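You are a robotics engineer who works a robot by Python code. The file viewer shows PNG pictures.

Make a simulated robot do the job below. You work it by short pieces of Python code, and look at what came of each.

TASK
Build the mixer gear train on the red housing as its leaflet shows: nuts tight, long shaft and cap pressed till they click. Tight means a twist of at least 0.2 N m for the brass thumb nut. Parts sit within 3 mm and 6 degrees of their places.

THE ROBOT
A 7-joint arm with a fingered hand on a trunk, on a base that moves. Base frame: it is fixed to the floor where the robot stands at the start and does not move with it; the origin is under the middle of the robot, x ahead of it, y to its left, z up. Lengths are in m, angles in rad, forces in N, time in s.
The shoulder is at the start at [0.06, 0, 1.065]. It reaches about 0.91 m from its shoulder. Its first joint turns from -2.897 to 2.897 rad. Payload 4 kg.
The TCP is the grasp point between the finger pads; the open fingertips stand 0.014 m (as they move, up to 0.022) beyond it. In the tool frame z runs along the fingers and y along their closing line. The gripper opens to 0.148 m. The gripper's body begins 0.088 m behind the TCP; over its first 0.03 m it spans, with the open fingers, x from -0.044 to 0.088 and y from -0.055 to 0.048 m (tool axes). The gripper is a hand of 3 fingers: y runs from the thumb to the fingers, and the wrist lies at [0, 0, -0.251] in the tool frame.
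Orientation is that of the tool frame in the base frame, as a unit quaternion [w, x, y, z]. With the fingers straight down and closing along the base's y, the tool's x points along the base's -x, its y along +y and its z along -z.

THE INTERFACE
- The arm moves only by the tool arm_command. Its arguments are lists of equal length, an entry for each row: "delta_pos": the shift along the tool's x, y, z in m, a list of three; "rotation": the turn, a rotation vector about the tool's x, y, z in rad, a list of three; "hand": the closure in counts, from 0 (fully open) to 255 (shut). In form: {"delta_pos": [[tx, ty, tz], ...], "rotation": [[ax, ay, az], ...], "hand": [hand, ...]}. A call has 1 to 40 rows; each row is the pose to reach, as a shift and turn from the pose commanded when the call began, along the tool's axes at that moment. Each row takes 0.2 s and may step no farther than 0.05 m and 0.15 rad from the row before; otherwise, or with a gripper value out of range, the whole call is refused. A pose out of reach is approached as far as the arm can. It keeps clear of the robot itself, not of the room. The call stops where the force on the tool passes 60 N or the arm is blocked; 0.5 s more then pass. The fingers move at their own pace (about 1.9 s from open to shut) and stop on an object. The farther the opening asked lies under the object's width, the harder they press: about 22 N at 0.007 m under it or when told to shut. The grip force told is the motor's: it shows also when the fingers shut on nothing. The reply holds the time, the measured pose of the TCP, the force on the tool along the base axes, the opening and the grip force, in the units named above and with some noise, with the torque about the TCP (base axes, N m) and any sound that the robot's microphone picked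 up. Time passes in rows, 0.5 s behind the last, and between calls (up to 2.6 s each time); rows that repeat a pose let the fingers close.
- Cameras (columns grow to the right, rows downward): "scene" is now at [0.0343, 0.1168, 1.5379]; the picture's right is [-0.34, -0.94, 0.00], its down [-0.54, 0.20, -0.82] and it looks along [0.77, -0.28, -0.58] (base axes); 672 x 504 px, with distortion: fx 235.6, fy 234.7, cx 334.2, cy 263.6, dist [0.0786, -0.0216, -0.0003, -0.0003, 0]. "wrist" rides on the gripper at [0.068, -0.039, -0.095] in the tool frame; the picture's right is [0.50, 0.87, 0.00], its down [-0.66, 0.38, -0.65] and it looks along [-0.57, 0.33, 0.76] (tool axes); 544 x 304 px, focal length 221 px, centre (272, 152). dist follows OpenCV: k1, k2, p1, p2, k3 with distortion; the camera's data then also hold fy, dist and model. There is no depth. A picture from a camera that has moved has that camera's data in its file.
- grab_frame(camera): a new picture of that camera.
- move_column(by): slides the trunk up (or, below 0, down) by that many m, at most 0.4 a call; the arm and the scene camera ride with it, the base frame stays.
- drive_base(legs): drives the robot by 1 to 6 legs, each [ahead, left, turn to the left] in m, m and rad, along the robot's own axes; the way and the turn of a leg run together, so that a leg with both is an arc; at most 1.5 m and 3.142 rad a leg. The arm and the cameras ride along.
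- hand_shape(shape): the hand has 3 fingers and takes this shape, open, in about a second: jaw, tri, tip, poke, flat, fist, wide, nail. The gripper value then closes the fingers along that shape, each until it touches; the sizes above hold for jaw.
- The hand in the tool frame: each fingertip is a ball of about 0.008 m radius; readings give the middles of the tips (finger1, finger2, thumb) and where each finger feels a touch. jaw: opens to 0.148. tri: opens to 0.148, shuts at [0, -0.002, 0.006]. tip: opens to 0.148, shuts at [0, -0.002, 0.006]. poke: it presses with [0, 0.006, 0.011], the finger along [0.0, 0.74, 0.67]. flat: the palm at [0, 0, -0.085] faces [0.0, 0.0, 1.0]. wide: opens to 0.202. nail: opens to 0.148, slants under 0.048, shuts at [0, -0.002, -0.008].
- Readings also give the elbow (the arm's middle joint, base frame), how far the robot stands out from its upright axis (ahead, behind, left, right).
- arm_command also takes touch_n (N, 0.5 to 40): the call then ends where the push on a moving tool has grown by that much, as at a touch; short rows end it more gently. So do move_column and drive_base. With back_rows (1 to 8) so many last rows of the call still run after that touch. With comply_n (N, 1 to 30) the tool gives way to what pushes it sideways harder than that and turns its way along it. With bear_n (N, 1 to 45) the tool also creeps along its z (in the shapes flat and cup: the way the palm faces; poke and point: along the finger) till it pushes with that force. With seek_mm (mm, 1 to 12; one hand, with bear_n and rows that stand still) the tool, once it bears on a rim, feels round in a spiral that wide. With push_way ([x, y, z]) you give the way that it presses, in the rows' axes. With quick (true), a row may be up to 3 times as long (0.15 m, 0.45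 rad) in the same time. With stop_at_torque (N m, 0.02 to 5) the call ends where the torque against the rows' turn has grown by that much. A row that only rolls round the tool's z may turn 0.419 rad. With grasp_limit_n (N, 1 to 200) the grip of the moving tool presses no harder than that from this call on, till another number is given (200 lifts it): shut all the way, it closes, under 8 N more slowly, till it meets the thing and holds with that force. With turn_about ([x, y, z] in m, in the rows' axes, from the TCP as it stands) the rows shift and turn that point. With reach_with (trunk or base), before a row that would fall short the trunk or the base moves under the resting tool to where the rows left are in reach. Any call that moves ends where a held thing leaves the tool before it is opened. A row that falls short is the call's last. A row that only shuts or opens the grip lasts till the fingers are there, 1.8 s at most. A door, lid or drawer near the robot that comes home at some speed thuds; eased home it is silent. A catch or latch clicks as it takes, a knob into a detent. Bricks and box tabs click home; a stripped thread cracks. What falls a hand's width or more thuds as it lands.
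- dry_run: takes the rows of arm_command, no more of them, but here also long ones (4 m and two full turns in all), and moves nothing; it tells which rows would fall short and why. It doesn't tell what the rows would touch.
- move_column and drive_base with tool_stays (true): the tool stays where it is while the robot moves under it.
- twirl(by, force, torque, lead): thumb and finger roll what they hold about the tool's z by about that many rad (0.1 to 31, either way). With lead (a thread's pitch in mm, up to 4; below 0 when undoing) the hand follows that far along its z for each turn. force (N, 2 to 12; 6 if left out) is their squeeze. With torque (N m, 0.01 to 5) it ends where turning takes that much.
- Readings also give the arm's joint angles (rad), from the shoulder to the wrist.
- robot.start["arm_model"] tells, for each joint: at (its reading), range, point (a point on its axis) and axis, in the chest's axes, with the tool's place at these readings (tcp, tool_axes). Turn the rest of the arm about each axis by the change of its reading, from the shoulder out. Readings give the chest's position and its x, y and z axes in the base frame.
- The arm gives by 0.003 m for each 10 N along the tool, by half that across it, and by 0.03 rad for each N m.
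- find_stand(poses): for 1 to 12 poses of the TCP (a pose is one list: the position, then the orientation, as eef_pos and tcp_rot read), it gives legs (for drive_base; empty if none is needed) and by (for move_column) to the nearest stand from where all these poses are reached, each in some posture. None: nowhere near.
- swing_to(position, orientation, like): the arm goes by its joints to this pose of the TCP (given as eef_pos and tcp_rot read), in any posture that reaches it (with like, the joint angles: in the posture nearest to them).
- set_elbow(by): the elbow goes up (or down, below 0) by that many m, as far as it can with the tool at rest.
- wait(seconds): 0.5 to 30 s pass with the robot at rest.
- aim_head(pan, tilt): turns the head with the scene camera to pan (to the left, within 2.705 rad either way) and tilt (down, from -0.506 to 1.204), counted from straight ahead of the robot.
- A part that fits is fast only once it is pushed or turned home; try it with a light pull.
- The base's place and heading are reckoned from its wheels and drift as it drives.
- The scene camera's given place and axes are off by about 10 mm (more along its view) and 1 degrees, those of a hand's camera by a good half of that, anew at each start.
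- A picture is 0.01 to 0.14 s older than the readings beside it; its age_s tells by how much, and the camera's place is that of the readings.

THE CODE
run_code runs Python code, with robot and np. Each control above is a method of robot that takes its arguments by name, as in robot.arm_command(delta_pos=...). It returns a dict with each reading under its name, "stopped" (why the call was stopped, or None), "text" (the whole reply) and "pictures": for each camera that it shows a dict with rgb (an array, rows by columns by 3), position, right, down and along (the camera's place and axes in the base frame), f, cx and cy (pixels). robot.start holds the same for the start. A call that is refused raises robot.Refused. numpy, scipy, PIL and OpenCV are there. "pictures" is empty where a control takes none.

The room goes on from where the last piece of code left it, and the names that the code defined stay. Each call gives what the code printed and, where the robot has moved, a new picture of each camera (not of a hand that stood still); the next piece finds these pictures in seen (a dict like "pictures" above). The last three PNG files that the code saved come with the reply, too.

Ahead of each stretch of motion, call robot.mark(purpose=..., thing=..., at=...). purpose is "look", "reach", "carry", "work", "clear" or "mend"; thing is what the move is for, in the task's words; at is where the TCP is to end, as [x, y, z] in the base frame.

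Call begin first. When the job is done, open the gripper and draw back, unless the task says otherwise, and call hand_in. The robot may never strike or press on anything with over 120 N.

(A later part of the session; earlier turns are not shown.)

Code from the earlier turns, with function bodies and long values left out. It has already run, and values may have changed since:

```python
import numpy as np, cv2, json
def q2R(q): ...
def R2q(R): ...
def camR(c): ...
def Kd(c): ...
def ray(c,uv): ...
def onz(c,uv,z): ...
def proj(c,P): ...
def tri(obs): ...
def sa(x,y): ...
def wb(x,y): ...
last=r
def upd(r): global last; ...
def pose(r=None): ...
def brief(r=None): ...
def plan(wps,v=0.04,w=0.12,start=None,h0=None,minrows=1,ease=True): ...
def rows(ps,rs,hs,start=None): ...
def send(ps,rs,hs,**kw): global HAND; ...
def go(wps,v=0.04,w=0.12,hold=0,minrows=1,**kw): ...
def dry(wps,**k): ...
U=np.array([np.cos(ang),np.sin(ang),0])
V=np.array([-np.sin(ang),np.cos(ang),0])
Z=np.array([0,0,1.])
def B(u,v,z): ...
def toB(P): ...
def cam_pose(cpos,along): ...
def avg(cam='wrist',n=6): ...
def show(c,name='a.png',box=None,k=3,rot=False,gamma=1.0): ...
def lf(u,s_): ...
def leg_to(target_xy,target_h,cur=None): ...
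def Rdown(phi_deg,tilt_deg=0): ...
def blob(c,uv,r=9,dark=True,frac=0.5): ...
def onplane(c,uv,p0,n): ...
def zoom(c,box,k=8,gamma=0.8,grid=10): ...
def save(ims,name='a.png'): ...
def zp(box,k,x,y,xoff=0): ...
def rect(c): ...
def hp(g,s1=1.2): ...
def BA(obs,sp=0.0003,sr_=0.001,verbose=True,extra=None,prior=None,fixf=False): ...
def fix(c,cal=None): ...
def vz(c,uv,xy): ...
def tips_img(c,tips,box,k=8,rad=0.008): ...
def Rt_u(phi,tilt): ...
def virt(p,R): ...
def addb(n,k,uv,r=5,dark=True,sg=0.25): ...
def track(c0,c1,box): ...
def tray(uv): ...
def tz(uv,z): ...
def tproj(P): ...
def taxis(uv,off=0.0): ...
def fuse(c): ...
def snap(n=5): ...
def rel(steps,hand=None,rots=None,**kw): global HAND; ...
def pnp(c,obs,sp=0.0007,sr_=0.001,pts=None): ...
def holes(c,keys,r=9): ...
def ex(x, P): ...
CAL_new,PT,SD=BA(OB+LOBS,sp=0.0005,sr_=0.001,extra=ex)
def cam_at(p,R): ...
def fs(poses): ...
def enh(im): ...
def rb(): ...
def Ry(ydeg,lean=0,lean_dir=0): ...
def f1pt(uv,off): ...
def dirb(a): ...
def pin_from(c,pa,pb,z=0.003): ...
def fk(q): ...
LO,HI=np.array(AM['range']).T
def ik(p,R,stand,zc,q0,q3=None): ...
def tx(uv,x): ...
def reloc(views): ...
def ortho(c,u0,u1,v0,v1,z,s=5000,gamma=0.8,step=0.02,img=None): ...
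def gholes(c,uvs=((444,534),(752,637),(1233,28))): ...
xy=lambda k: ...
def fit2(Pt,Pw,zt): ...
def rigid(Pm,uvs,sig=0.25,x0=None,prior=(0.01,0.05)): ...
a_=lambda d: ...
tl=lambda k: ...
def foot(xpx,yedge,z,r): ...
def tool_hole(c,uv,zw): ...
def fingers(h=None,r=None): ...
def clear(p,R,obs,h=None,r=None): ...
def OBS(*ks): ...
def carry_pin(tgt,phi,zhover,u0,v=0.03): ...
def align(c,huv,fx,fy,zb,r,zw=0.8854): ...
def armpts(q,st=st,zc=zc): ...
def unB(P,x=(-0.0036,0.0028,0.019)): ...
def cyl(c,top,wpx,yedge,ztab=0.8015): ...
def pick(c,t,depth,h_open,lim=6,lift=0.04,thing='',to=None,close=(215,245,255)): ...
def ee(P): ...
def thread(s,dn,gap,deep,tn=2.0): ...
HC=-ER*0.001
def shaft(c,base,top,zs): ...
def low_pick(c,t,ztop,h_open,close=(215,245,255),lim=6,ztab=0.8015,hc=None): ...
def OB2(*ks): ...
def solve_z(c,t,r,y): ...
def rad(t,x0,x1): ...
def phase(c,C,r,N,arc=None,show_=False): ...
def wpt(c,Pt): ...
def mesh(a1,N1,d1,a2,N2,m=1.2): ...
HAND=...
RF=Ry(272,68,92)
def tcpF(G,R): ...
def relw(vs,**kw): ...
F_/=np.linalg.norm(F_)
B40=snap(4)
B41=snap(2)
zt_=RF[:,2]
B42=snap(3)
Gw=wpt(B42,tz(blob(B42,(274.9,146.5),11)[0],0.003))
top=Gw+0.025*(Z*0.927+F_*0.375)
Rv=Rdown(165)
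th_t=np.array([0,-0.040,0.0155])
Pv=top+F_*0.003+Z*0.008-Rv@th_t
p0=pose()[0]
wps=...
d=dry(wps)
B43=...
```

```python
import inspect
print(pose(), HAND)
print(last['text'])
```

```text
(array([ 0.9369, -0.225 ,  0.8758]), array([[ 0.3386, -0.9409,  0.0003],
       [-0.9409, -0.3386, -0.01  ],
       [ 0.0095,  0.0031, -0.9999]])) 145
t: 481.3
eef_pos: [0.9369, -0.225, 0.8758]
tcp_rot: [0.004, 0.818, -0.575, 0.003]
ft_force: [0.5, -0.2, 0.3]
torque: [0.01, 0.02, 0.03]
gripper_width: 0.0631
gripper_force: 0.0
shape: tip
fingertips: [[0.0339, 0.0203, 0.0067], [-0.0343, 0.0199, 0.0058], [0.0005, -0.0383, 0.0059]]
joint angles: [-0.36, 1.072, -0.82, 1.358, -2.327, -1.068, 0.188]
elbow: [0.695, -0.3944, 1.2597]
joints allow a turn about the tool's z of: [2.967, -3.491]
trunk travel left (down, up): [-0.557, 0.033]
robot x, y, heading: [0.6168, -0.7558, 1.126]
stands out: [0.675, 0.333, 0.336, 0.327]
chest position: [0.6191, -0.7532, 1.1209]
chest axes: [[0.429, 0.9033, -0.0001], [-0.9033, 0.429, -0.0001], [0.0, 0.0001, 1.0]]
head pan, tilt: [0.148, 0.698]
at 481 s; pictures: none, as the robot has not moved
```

```python
cs=avg('scene',4); cw=avg('wrist',4)
print(type(cs), cs.keys() if hasattr(cs,'keys') else '')
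show(cw,'a.png',k=2)
show(cs,'b.png',k=2)
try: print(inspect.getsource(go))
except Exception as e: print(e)
import dis
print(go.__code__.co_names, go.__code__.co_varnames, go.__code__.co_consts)
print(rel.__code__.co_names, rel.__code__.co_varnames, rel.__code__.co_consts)
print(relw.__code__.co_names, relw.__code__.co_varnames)
print(U,V,Z,F_, B(0,0,0))
```

```text
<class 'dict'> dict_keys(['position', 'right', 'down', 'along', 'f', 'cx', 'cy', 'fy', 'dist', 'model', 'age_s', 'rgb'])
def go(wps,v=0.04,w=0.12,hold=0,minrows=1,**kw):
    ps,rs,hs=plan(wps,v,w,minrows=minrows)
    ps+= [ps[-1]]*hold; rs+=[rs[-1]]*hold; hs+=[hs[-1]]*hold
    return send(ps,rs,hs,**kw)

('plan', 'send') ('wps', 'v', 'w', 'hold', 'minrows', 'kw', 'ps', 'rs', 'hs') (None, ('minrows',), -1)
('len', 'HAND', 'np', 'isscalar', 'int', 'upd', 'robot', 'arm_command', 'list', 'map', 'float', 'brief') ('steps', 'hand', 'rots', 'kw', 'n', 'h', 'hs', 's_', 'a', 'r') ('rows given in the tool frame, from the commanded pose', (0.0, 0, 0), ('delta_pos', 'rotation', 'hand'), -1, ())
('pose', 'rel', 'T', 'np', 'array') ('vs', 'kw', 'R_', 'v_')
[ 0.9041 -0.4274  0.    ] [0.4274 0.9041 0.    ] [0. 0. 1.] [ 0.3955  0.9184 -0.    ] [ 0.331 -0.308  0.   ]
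at 481 s; pictures: a.png, b.png
```

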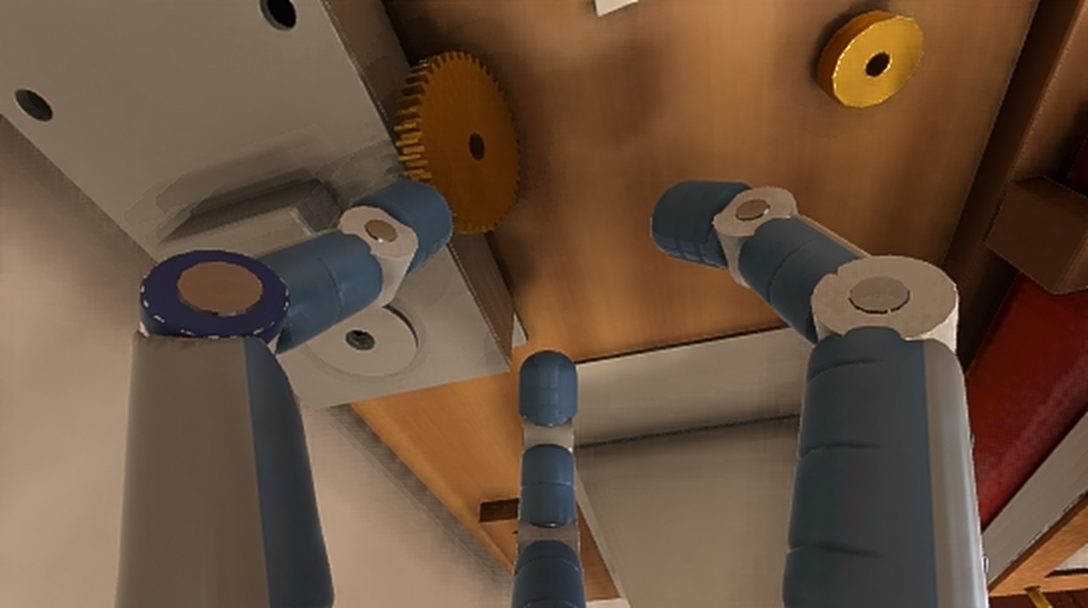

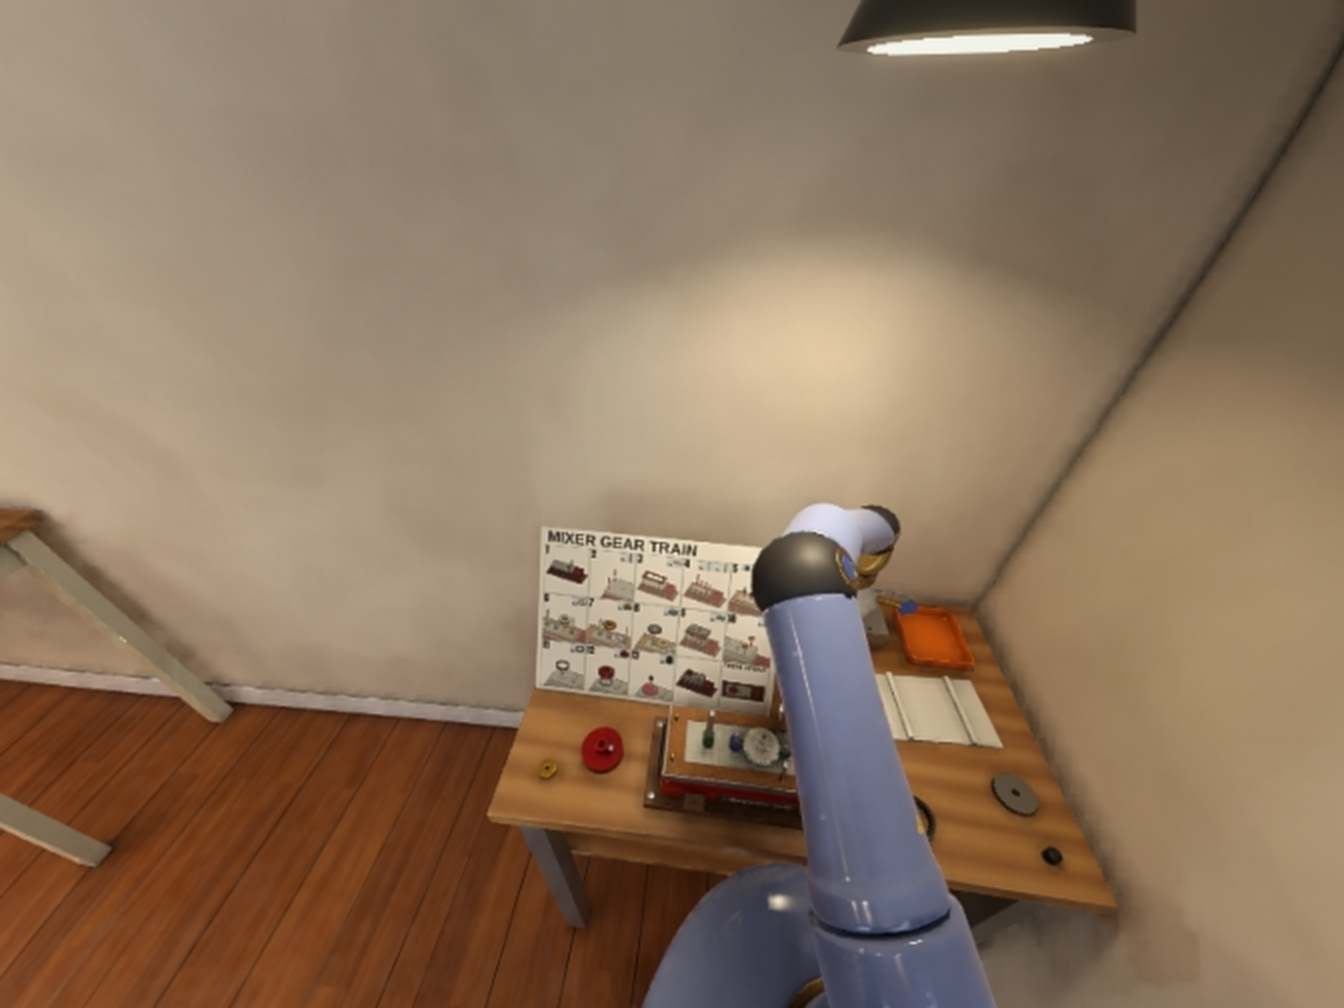

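```python
p,R=pose()
th=p+R@np.array([0.0005,-0.0383,0.0059])
print('thumb',toB(th),'top',toB(top) if np.linalg.norm(top[:2]-p[:2])<0.1 else top)
for t in last['fingertips']: print(toB(p+R@np.array(t)))
robot.mark(purpose='mend',thing='brass gear',at=list(map(float,p-0.010*Z-0.033*F_)))
relw([-Z*d for d in (0.003,0.0055,0.007,0.008,0.009,0.010,0.011,0.012,0.013,0.014)],touch_n=1.2)
print(toB(pose()[0]))
B44=snap(4); show(B44,'a.png',k=2)
```

```text
thumb [0.5397 0.3607 0.8698] top [0.5409 0.3608 0.851 ]
[0.522  0.2956 0.8695]
[0.474  0.344  0.8697]
[0.5397 0.3607 0.8698]
t 483.4 pos [0.9373, -0.2247, 0.8646] F [1.0, -0.6, 0.0] T [-0.02, -0.03, 0.02] w 0.0636 gf 0.1 stop stopped in row 8: the force on the tool changed by as much as was asked; the commanded pose now lies on the row's line, as far along as the tool got
   | joints allow a turn about the tool's z of: [2.967, -3.491]
   | stopped in row 8: the force on the tool changed by as much as was asked; the commanded pose now lies on the row's line, as far along as the tool got
[0.5125 0.3344 0.8646]
at 483 s; pictures: scene, wrist, a.png
```

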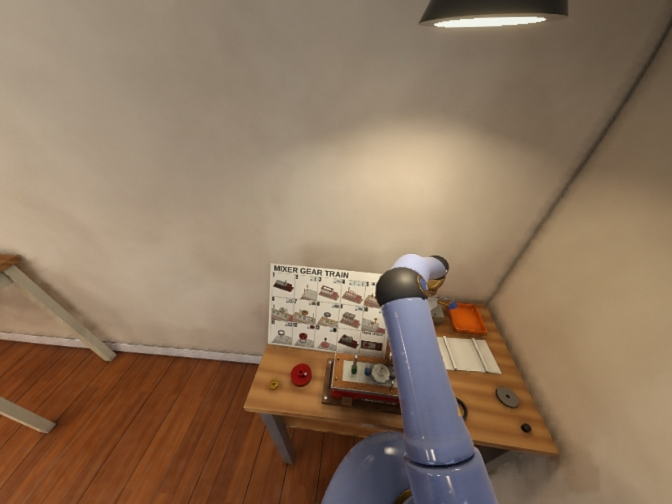

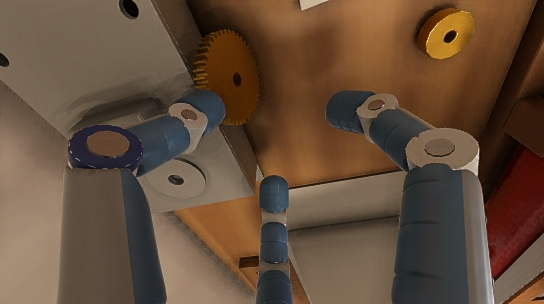

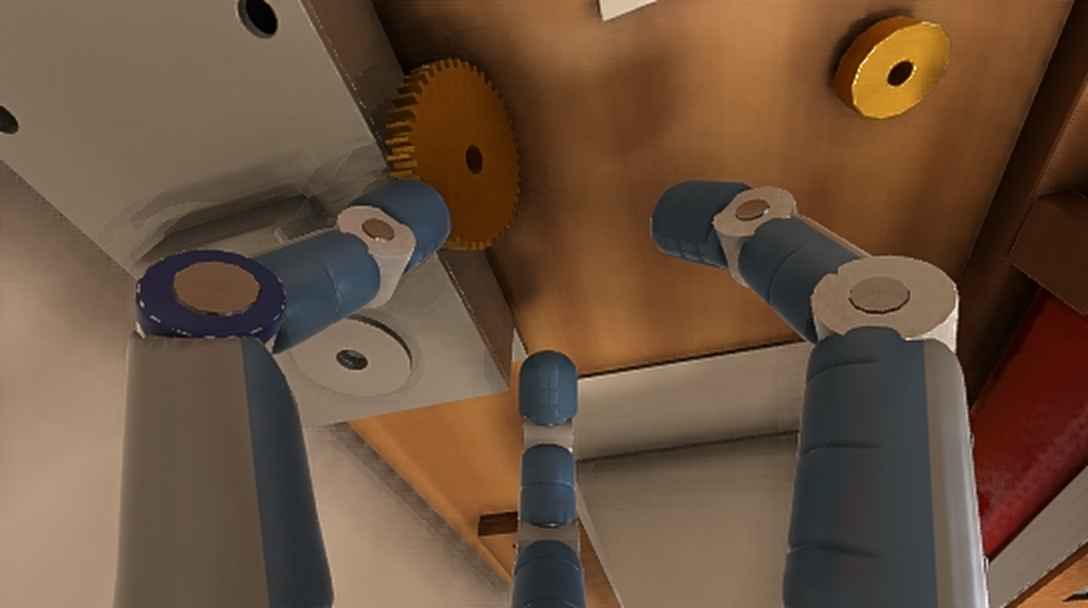

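```python
Pc=B(0.5412,0.3514,0.8278)
print(proj(fix(B44),Pc)*2, proj(fix(B43),Pc)*2)
print(last['fingertips'], last['text'])
save([zoom(B43,(170,10,290,140),k=5),zoom(B44,(170,10,290,140),k=5)],'a.png')
```

```text
[[475.0103 157.3692]] [[478.6388 145.8312]]
[[0.0339, 0.0203, 0.0067], [-0.0343, 0.0199, 0.0058], [0.0003, -0.0409, 0.0063]] t: 483.4
eef_pos: [0.9373, -0.2247, 0.8646]
tcp_rot: [0.003, 0.818, -0.575, 0.002]
ft_force: [1.0, -0.6, 0.0]
torque: [-0.02, -0.03, 0.02]
gripper_width: 0.0636
gripper_force: 0.1
shape: tip
fingertips: [[0.0339, 0.0203, 0.0067], [-0.0343, 0.0199, 0.0058], [0.0003, -0.0409, 0.0063]]
joint angles: [-0.356, 1.089, -0.81, 1.358, -2.314, -1.051, 0.182]
elbow: [0.6996, -0.3934, 1.2531]
joints allow a turn about the tool's z of: [2.967, -3.491]
trunk travel left (down, up): [-0.557, 0.033]
robot x, y, heading: [0.6168, -0.7558, 1.126]
stands out: [0.676, 0.333, 0.336, 0.327]
chest position: [0.6192, -0.7532, 1.1209]
chest axes: [[0.4291, 0.9033, -0.0001], [-0.9033, 0.4291, -0.0001], [0.0, 0.0001, 1.0]]
head pan, tilt: [0.148, 0.698]
stopped in row 8: the force on the tool changed by as much as was asked; the commanded pose now lies on the row's line, as far along as the tool got
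at 483 s; pictures: a.png
```

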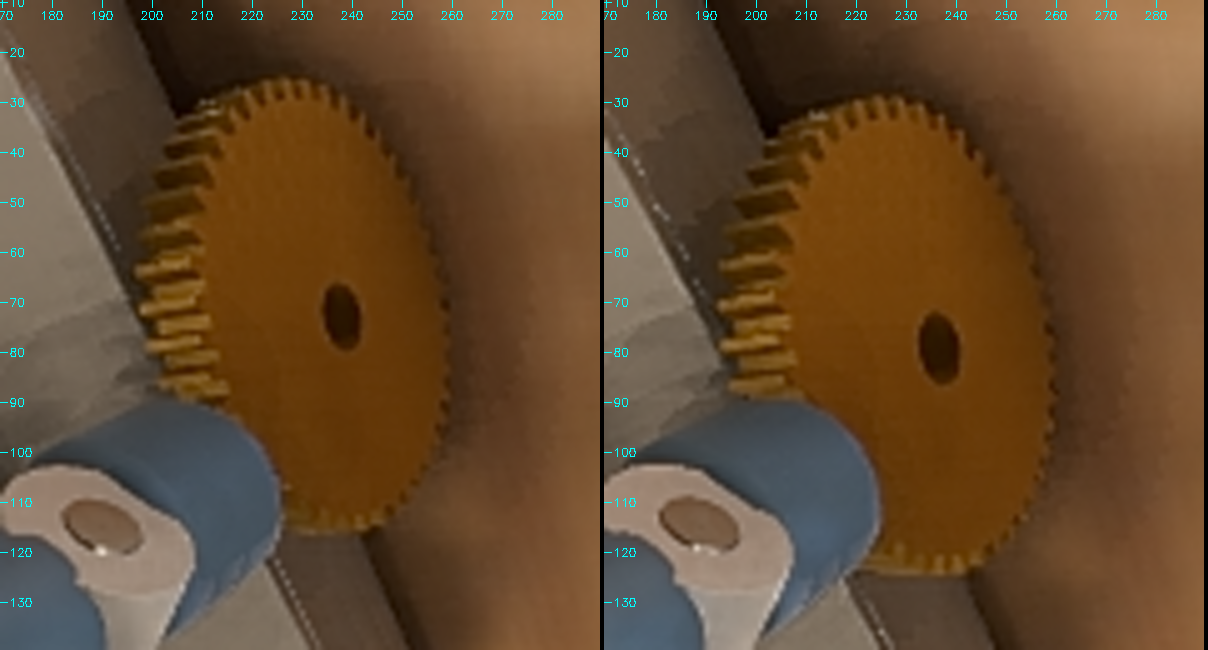

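```python
relw([-F_*d for d in (0.002,0.005,0.009,0.013,0.017)])
print(last['fingertips'])
B45=snap(4); show(B45,'a.png',k=2)
```

```text
t 484.8 pos [0.9295, -0.2408, 0.8667] F [-0.4, 0.5, 2.6] T [0.06, -0.15, 0.02] w 0.0636 gf 0.0 stop None
   | touch: [-, -, [-0.0028, -0.042, 0.0138]]
   | joints allow a turn about the tool's z of: [2.967, -3.491]
[[0.0339, 0.0203, 0.0067], [-0.0343, 0.0199, 0.0058], [-0.0004, -0.039, 0.0061]]
at 485 s; pictures: scene, wrist, a.png
```

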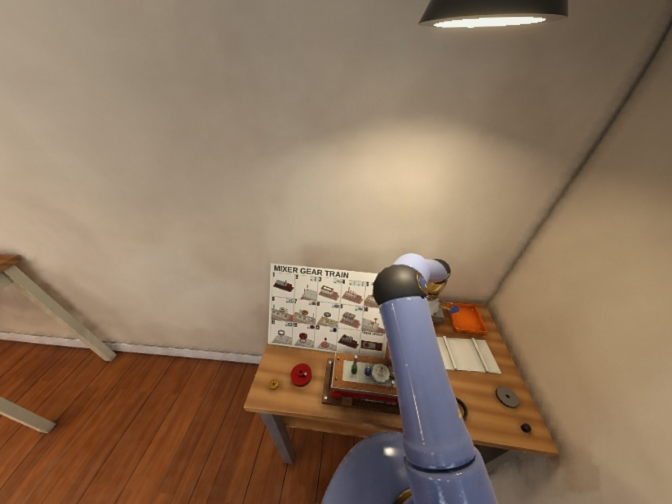

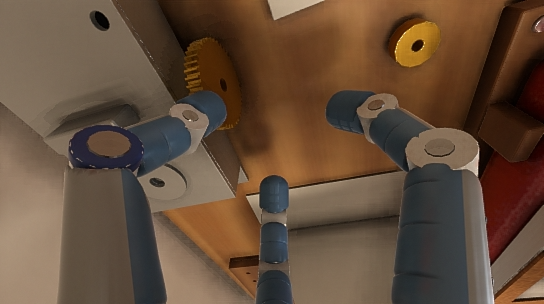

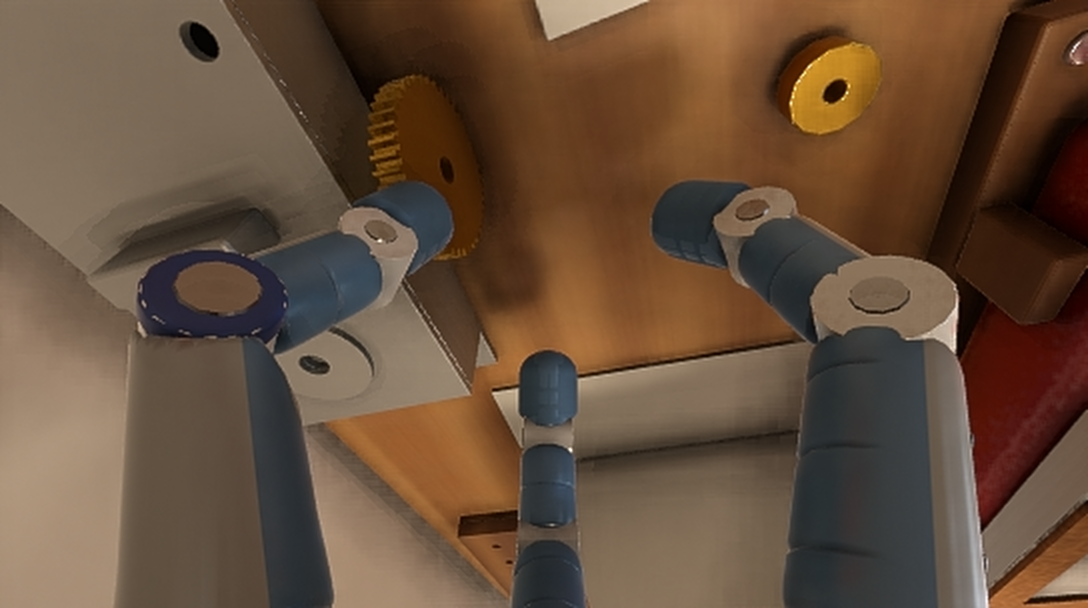

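```python
relw([-F_*d+Z*h for d,h in ((0.004,0),(0.008,0),(0.012,0),(0.016,-0.0003),(0.020,-0.0008),(0.024,0),(0.028,0.006),(0.030,0.015))])
print(last['fingertips'])
B46=snap(4); show(B46,'a.png',k=2)
```

```text
t 486.8 pos [0.9189, -0.268, 0.88] F [0.4, -0.4, 0.2] T [0.03, -0.02, -0.05] w 0.0639 gf 0.0 stop None
   | joints allow a turn about the tool's z of: [3.142, -3.316]
[[0.0339, 0.0203, 0.0067], [-0.0343, 0.0199, 0.0058], [-0.0001, -0.0401, 0.0055]]
at 487 s; pictures: scene, wrist, a.png
```

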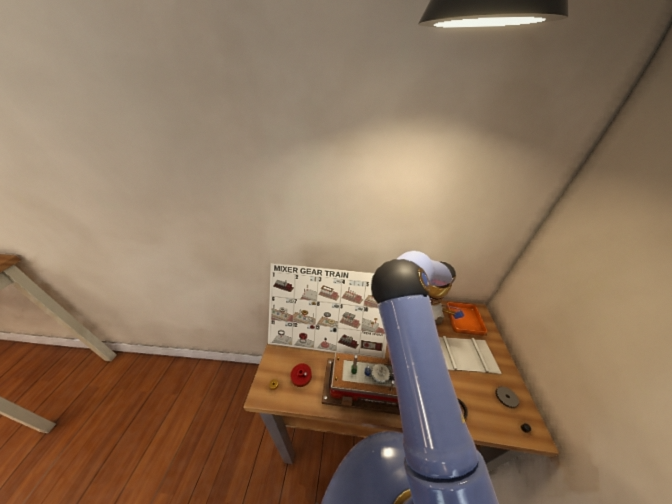

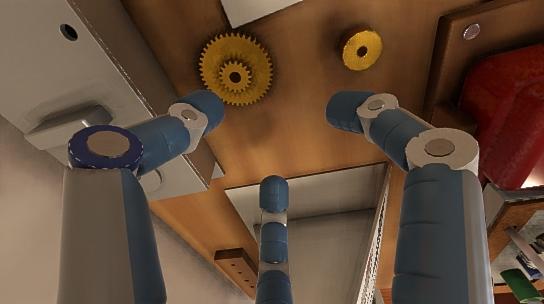

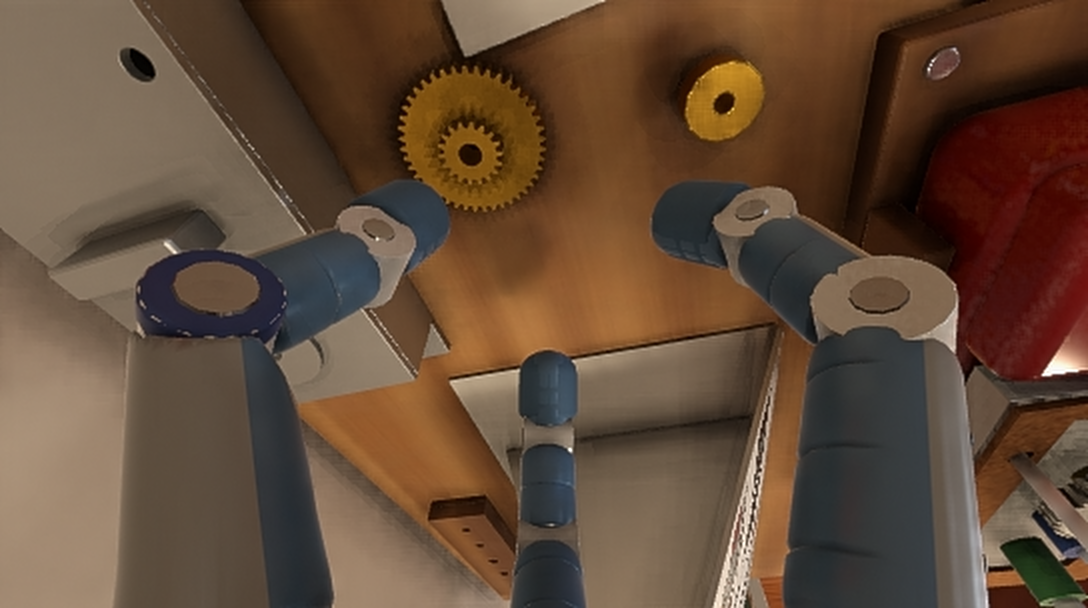

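```python
c=fix(B46)
print('hub',toB(onz(c,(470/2-0.25,154/2-0.25),0.8182)))
print('nut',toB(onz(c,(723/2-0.25,102/2-0.25),0.8154)))
print('leaflet base',toB(onz(c,(450/2,378/2),0.803)),toB(onz(c,(776/2,325/2),0.803)))
print('cover corner',toB(onz(c,(416/2,376/2),0.845)))
print('TCP',toB(pose()[0]))
save([zoom(B46,(190,20,290,120),k=8)],'a.png')
```

```text
hub [0.5362 0.3123 0.8182]
nut [0.531  0.2221 0.8154]
leaflet base [0.4016 0.3773 0.803 ] [0.3999 0.1888 0.803 ]
cover corner [0.4532 0.3659 0.845 ]
TCP [0.5144 0.2874 0.88  ]
at 487 s; pictures: a.png
```

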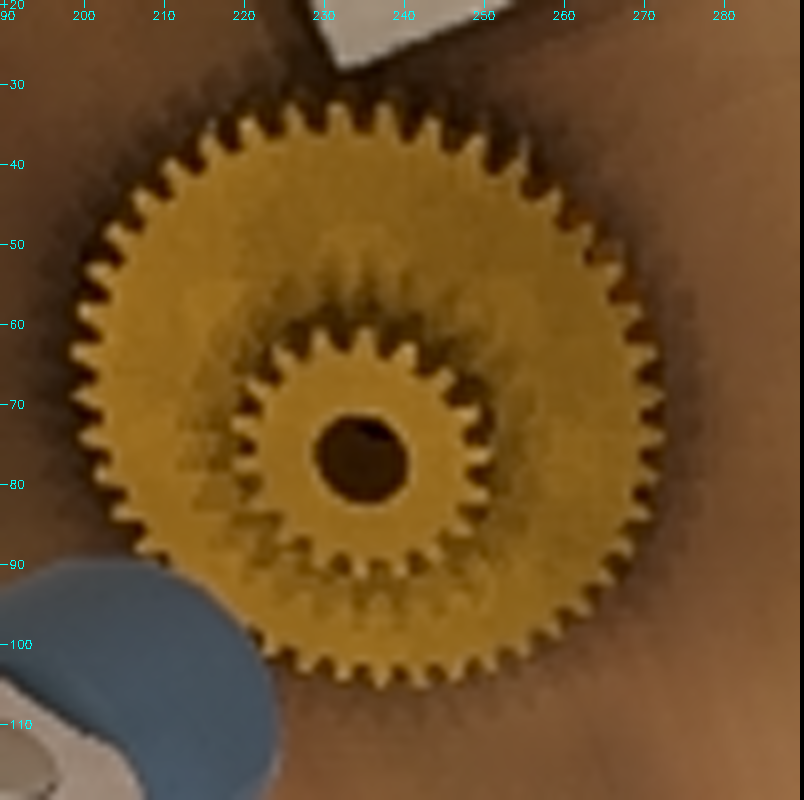

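```python
HB=onz(fix(B46),(234.3,76.5),0.8182); print(toB(HB))
SM=PT['sM'].copy()
for ph in (210,90):
    print(ph)
    dry([(HB+Z*0.0,Rdown(165),196),(HB+Z*0.05,Rdown(165),255),(B(0.50,0.20,0.93),Rdown((165+ph)/2),255),(B(0.42,0.11,0.995),Rdown(ph),255),(B(0.338,0.093,0.995),Rdown(ph),255),(B(0.338,0.093,0.91),Rdown(ph),255)])
```

```text
[0.5364 0.3126 0.8182]
210
every row is in reach
fingertips at the last pose, as now bent (base frame): [[0.698, -0.4, 0.904], [0.637, -0.371, 0.904], [0.693, -0.331, 0.904]]
90
every row is in reach
fingertips at the last pose, as now bent (base frame): [[0.637, -0.37, 0.904], [0.692, -0.332, 0.904], [0.699, -0.401, 0.904]]
at 487 s; pictures: scene, wrist
```

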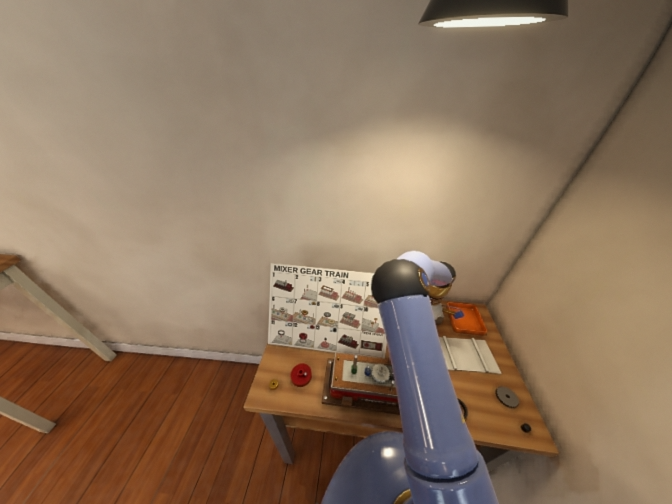

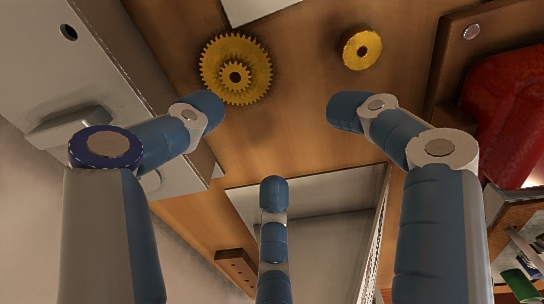

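```python
print(LO,HI)
st=(*rb()[0],rb()[1]); zc=last['chest position'][2]; print(st,zc)
for ph in (210,90):
    q=np.array(last['joint angles'])
    print(ph)
    for p_,a in [(HB,165),(B(0.52,0.25,0.9),165+(ph-165)*0.3),(B(0.50,0.20,0.93),165+(ph-165)*0.5),(B(0.42,0.11,0.995),ph),(B(0.338,0.093,0.995),ph),(B(0.338,0.093,0.91),ph)]:
        q,e,el,wr=ik(p_,Rdown(a),st,zc,q,q3=q[2]); print(np.round(q,2),round(e,3),el,wr)
```

```text
[-2.8623 -1.4661 -2.5656  0.0349 -2.8623 -2.0071 -3.002 ] [2.8623 2.0595 2.5656 2.5656 2.8623 2.0071 3.002 ]
(np.float64(0.44975764391783524), np.float64(-0.282709288382037), np.float64(89.81504773173069)) 1.1209
210
[-0.34  1.16 -0.83  1.44 -2.19 -0.98  0.04] 0.0 [0.3694 0.0866 1.2329] [0.5365 0.3126 1.0689]
[-0.45  0.84 -0.83  1.75 -2.37 -0.91 -0.17] 0.0 [0.3596 0.0295 1.3282] [0.5201 0.2501 1.1507]
[-0.54  0.64 -0.83  1.95 -2.5  -0.83 -0.26] 0.0 [ 0.3606 -0.0193  1.3766] [0.5001 0.2001 1.1807]
[-1.02  0.24 -1.02  2.23 -2.86 -0.81 -0.18] 0.002 [ 0.3832 -0.1453  1.4439] [0.4201 0.1101 1.2457]
[-1.27  0.24 -1.02  2.23 -2.86 -0.81  0.07] 0.0 [ 0.3652 -0.1639  1.4436] [0.338  0.0931 1.2457]
[-1.21  0.57 -1.01  2.3  -2.34 -0.69 -0.39] 0.0 [ 0.2766 -0.1244  1.3949] [0.338  0.0931 1.1607]
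90
[-0.34  1.16 -0.83  1.44 -2.19 -0.98  0.04] 0.0 [0.3694 0.0866 1.2329] [0.5365 0.3126 1.0689]
[-0.45  0.84 -0.83  1.75 -2.37 -0.91  0.45] 0.0 [0.3589 0.0296 1.3278] [0.5201 0.25   1.1507]
[-0.54  0.64 -0.84  1.95 -2.5  -0.84  0.79] 0.0 [ 0.3595 -0.0191  1.3761] [0.5001 0.2    1.1807]
[-1.03  0.24 -1.02  2.23 -2.86 -0.81  1.91] 0.002 [ 0.3832 -0.1455  1.444 ] [0.4201 0.11   1.2457]
[-1.27  0.24 -1.02  2.23 -2.86 -0.81  2.16] 0.0 [ 0.3652 -0.164   1.4436] [0.3381 0.093  1.2457]
[-1.22  0.57 -1.01  2.3  -2.34 -0.69  1.7 ] 0.0 [ 0.2764 -0.1246  1.3948] [0.3381 0.093  1.1607]
at 487 s; pictures: none, as the robot has not moved
```

```python
robot.mark(purpose='mend',thing='brass gear',at=list(map(float,HB-Z*0.007)))
upd(robot.hand_shape(shape='nail')); HAND=0; brief()
Rg=Rdown(165)
hov=HB+Z*0.022-Rg@HC
p0=pose()[0]
go([(p0+(hov-p0)*[0.7,0.7,0.1],Rg,130),(hov,Rg,196)],v=0.03,grasp_limit_n=10)
print(last['fingertips'])
B47=snap(5); show(B47,'a.png',k=2)
```

```text
t 487.7 pos [0.919, -0.268, 0.8795] F [-0.5, 0.2, -0.4] T [-0.03, -0.02, 0.01] w 0.138 gf 0.1 stop None
t 489.8 pos [0.95, -0.2561, 0.8397] F [0.3, 0.2, 0.6] T [0.03, 0.01, 0.0] w 0.0514 gf 0.1 stop None
   | joints allow a turn about the tool's z of: [2.967, -3.316]
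[[0.0233, 0.0143, -0.0078], [-0.0253, 0.0146, -0.0077], [0.0002, -0.0379, -0.0004]]
at 490 s; pictures: scene, wrist, a.png
```

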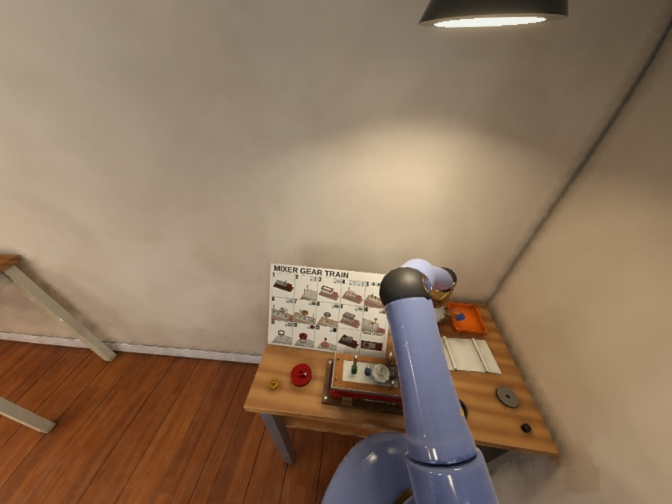

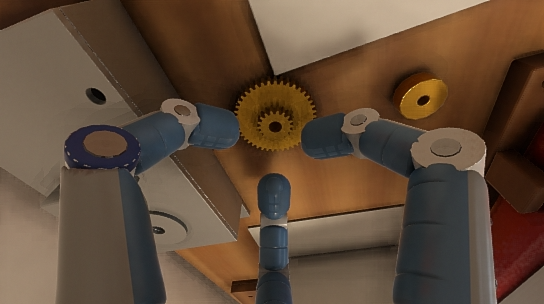

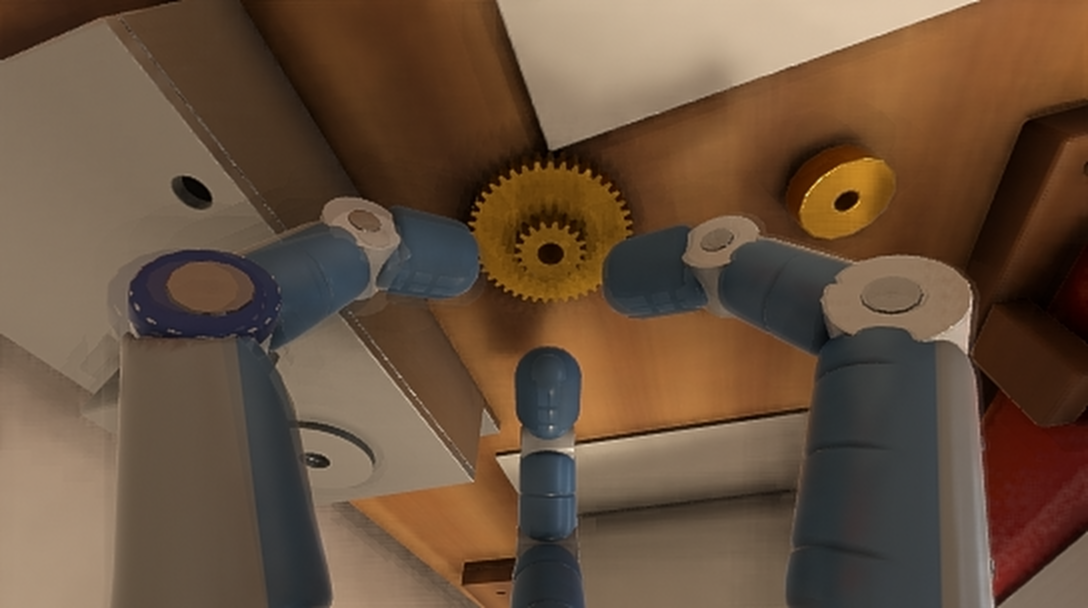

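```python
upd(robot.wait(seconds=0.5)); brief(); print(last['fingertips'])
B47=snap(5); save([zoom(B47,(215,70,335,200),k=7)],'a.png')
print(toB(pose()[0]))
```

```text
t 490.9 pos [0.9499, -0.256, 0.8396] F [0.2, -0.8, -0.1] T [0.0, 0.0, -0.02] w 0.0346 gf 0.1 stop None
   | mean force: [-0.13, -0.23, -0.07]
[[0.022, 0.0127, -0.0081], [-0.0217, 0.0131, -0.008], [-0.0003, -0.0249, -0.0082]]
[0.5373 0.3115 0.8396]
at 491 s; pictures: scene, wrist, a.png
```

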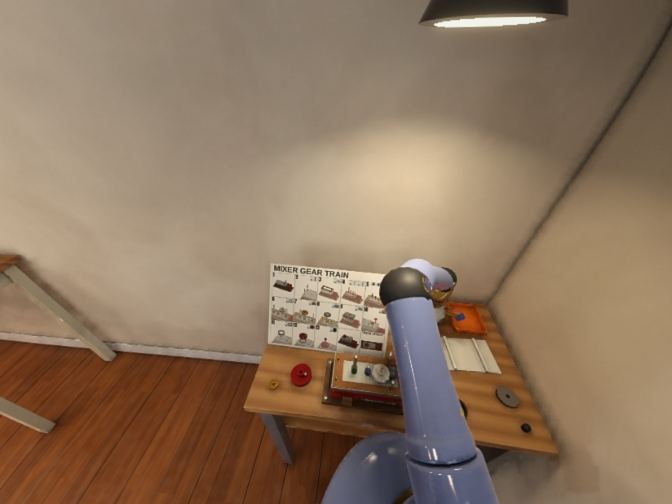

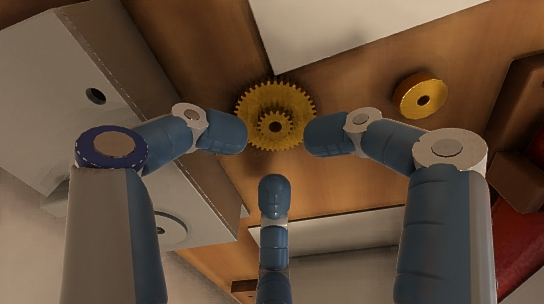

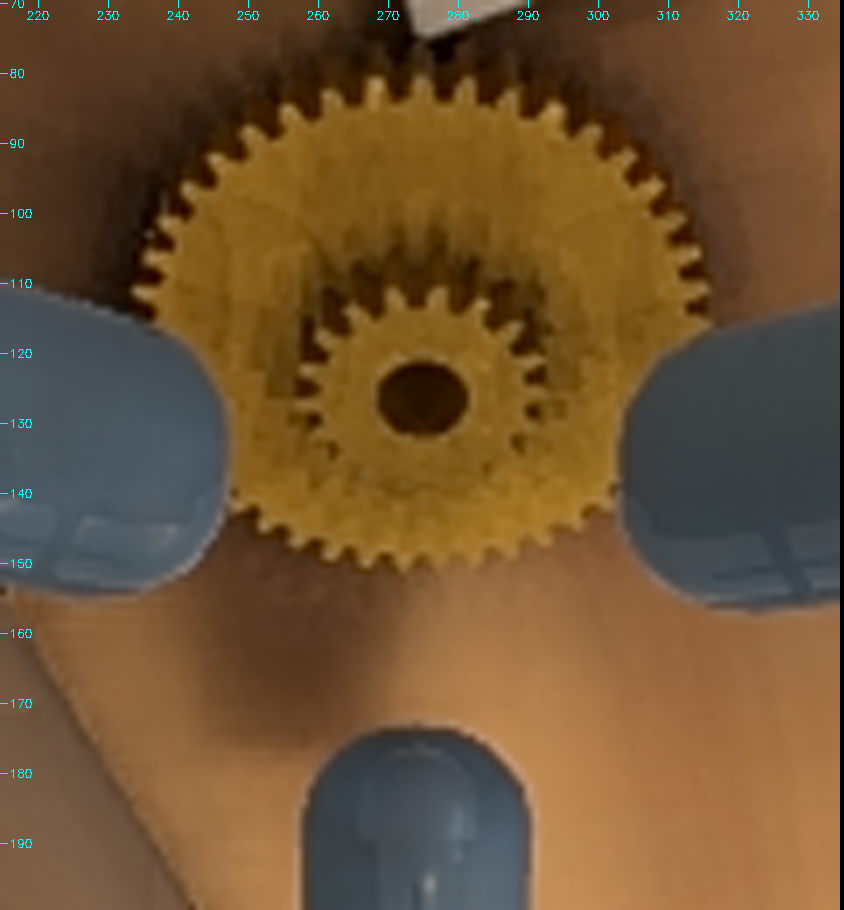

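```python
P,e=tri([(fix(B46),(234.3,76.5)),(fix(B47),(274.5,126.0))]); print(toB(P),e)
for zw in (0.8172,0.8182,0.8192):
    t=tool_hole(B47,(274.5,126.0),zw); print(zw,ee(t),t, toB(wpt(B47,t)))
print(B47['tR'].T@-Z)
# size of the disc: teeth tips left and right
for zz in (0.8085,0.8095,0.8105):
    a=onz(fix(B47),(233.3,111.0),zz);b=onz(fix(B47),(315.7,111.0),zz);f=onz(fix(B47),(274.5,80.0),zz);n=onz(fix(B47),(275,151.0),zz)
    print(zz,np.linalg.norm(a-b),np.linalg.norm(f-n),toB((f+n)/2))
```

```text
[0.5355 0.3131 0.8151] [0.0003, 0.0003]
0.8172 ER -1.26 EX -0.06 z 22.01 [-0.0011  0.0006  0.022 ] [0.537  0.3124 0.8172]
0.8182 ER -0.58 EX -0.08 z 21.02 [-0.0005  0.0002  0.021 ] [0.5377 0.3123 0.8182]
0.8192 ER 0.10 EX -0.10 z 20.02 [ 0.     -0.0001  0.02  ] [0.5383 0.3121 0.8192]
[-0.0054  0.0039  1.    ]
0.8085 0.05414266906652882 0.05553070688734337 [0.5362 0.3124 0.8085]
0.8095 0.05371830632443098 0.05509546489703098 [0.5368 0.3122 0.8095]
0.8105 0.05329394358233324 0.05466022290671858 [0.5374 0.3121 0.8105]
at 491 s; pictures: none, as the robot has not moved
```

```python
dn=B47['tR'].T@-Z
rel([dn*d for d in (0.006,0.014,0.021,0.026,0.0285,0.030,0.0315,0.033,0.0345)],hand=[204,208]+[208]*7,touch_n=3)
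print(toB(pose()[0]),last['fingertips'])
B48=snap(4); save([zoom(B48,(195,90,355,230),k=6)],'a.png')
```

```text
t 493.8 pos [0.9509, -0.2546, 0.8082] F [-0.8, -0.4, 2.0] T [0.0, -0.01, 0.02] w 0.028 gf 0.1 stop stopped in row 9: the force on the tool changed by as much as was asked; the commanded pose now lies on the row's line, as far along as the tool got
   | touch: [-, [-0.0164, 0.0089, -0.0012], [-0.0005, -0.0213, 0.0]]
   | joints allow a turn about the tool's z of: [2.967, -3.316]
   | stopped in row 9: the force on the tool changed by as much as was asked; the commanded pose now lies on the row's line, as far along as the tool got
[0.5376 0.3132 0.8082] [[0.0193, 0.0112, -0.0091], [-0.0196, 0.01, -0.0088], [-0.0001, -0.0209, -0.007]]
at 494 s; pictures: scene, wrist, a.png
```

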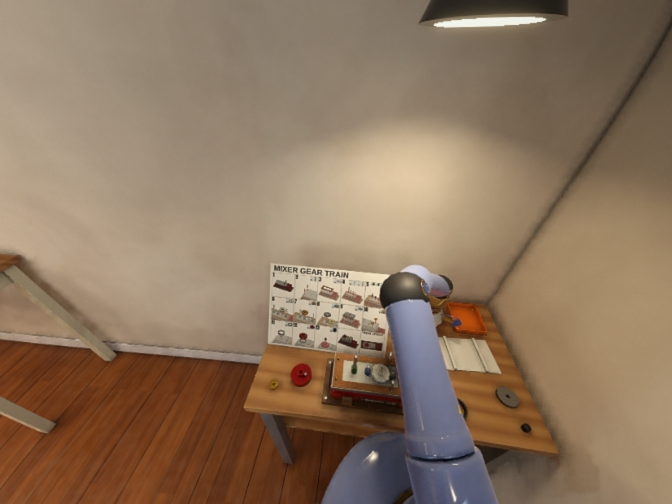

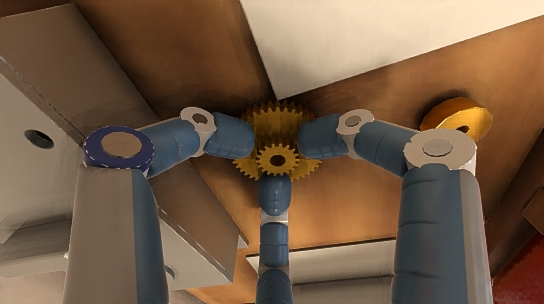

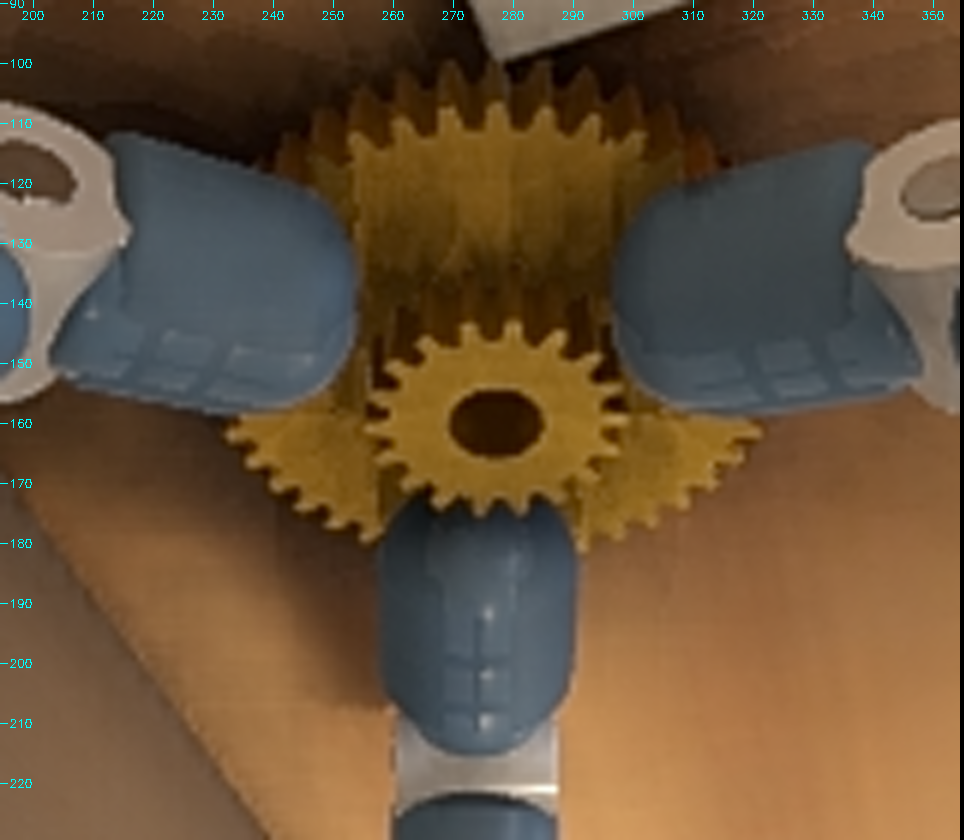

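```python
rel([[0,0,0]]*5,hand=[222,240,255,255,255],bear_n=6,grasp_limit_n=10)
print(toB(pose()[0]),last['fingertips'])
B49=snap(4); save([zoom(B49,(195,90,355,230),k=6)],'a.png')
```

```text
t 495.9 pos [0.9503, -0.2554, 0.8044] F [-1.3, -1.1, 5.8] T [0.03, 0.03, -0.02] w 0.0213 gf 10.4 stop None
   | mean force: [-0.73, -0.27, 6.32]
   | touch: [[0.009, 0.0046, -0.0099], [-0.01, 0.0055, -0.0073], [0.0013, -0.0107, -0.0093]]
   | joints allow a turn about the tool's z of: [2.967, -3.316]
[0.5374 0.3122 0.8044] [[0.0136, 0.0082, -0.0113], [-0.0144, 0.008, -0.0113], [0.0002, -0.017, -0.0112]]
at 496 s; pictures: scene, wrist, a.png
```

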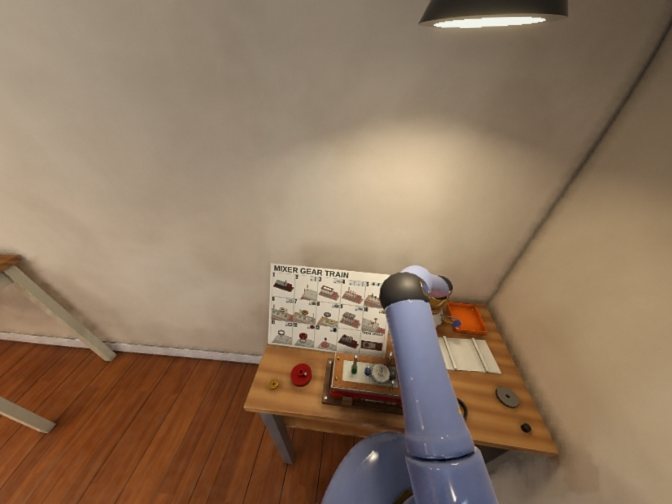

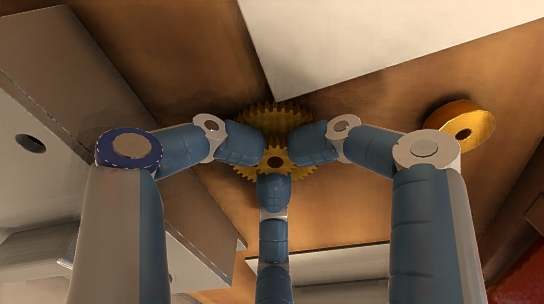

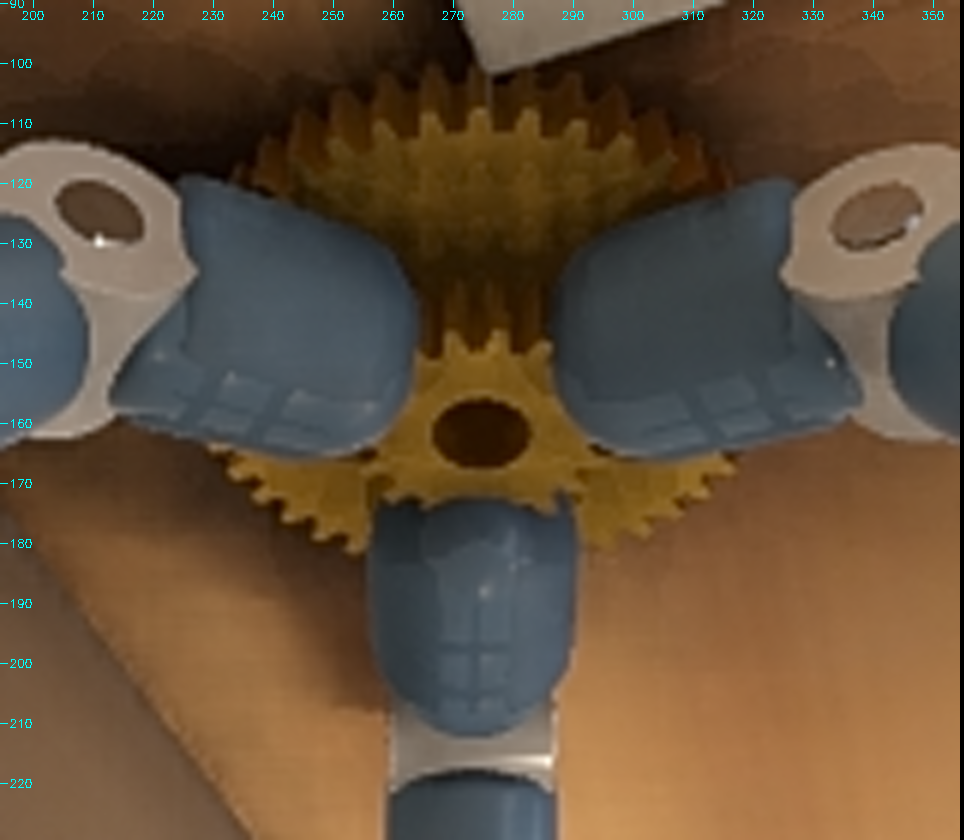

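```python
robot.mark(purpose='carry',thing='brass gear',at=list(map(float,B(0.338,0.093,0.906))))
rel([[0,0,-d] for d in (0.002,0.005,0.009,0.014)])
print(toB(pose()[0]),last['fingertips'])
B50=snap(3)
def holec(c,uv,w=12,thr=None):
    x,y=int(round(uv[0])),int(round(uv[1]))
    g=c['rgb'][y-w:y+w+1,x-w:x+w+1].astype(np.float32).sum(2)
    g=cv2.resize(g,None,fx=8,fy=8,interpolation=cv2.INTER_CUBIC)
    lo=g[8*w:8*w+8,8*w:8*w+8].mean(); t=thr or (lo+np.percentile(g,70))/2
    n,lab=cv2.connectedComponents((g<t).astype(np.uint8)); m=lab==lab[8*w+4,8*w+4]
    ys,xs=np.nonzero(m); return np.round([x-w+(xs.mean()+0.5)/8-0.5,y-w+(ys.mean()+0.5)/8-0.5,(xs.max()-xs.min()+1)/8,(ys.max()-ys.min()+1)/8],2)
print(holec(B49,(274.5,161)),holec(B50,(274.5,160)))
save([zoom(B50,(195,90,355,230),k=6)],'a.png')
```

```text
t 497.2 pos [0.9508, -0.2548, 0.8153] F [0.2, 0.0, -1.4] T [0.02, -0.03, -0.01] w 0.0202 gf 10.0 stop None
   | touch: [[0.0095, 0.0037, -0.0045], [-0.0076, 0.0048, -0.0059], [0.0006, -0.0106, -0.0054]]
   | joints allow a turn about the tool's z of: [2.967, -3.316]
[0.5376 0.313  0.8153] [[0.0126, 0.0081, -0.0109], [-0.0131, 0.008, -0.0097], [-0.0001, -0.0157, -0.0099]]
[274.78 161.84  16.5   11.88] [275.33 155.83  17.62  15.75]
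at 497 s; pictures: scene, wrist, a.png
```

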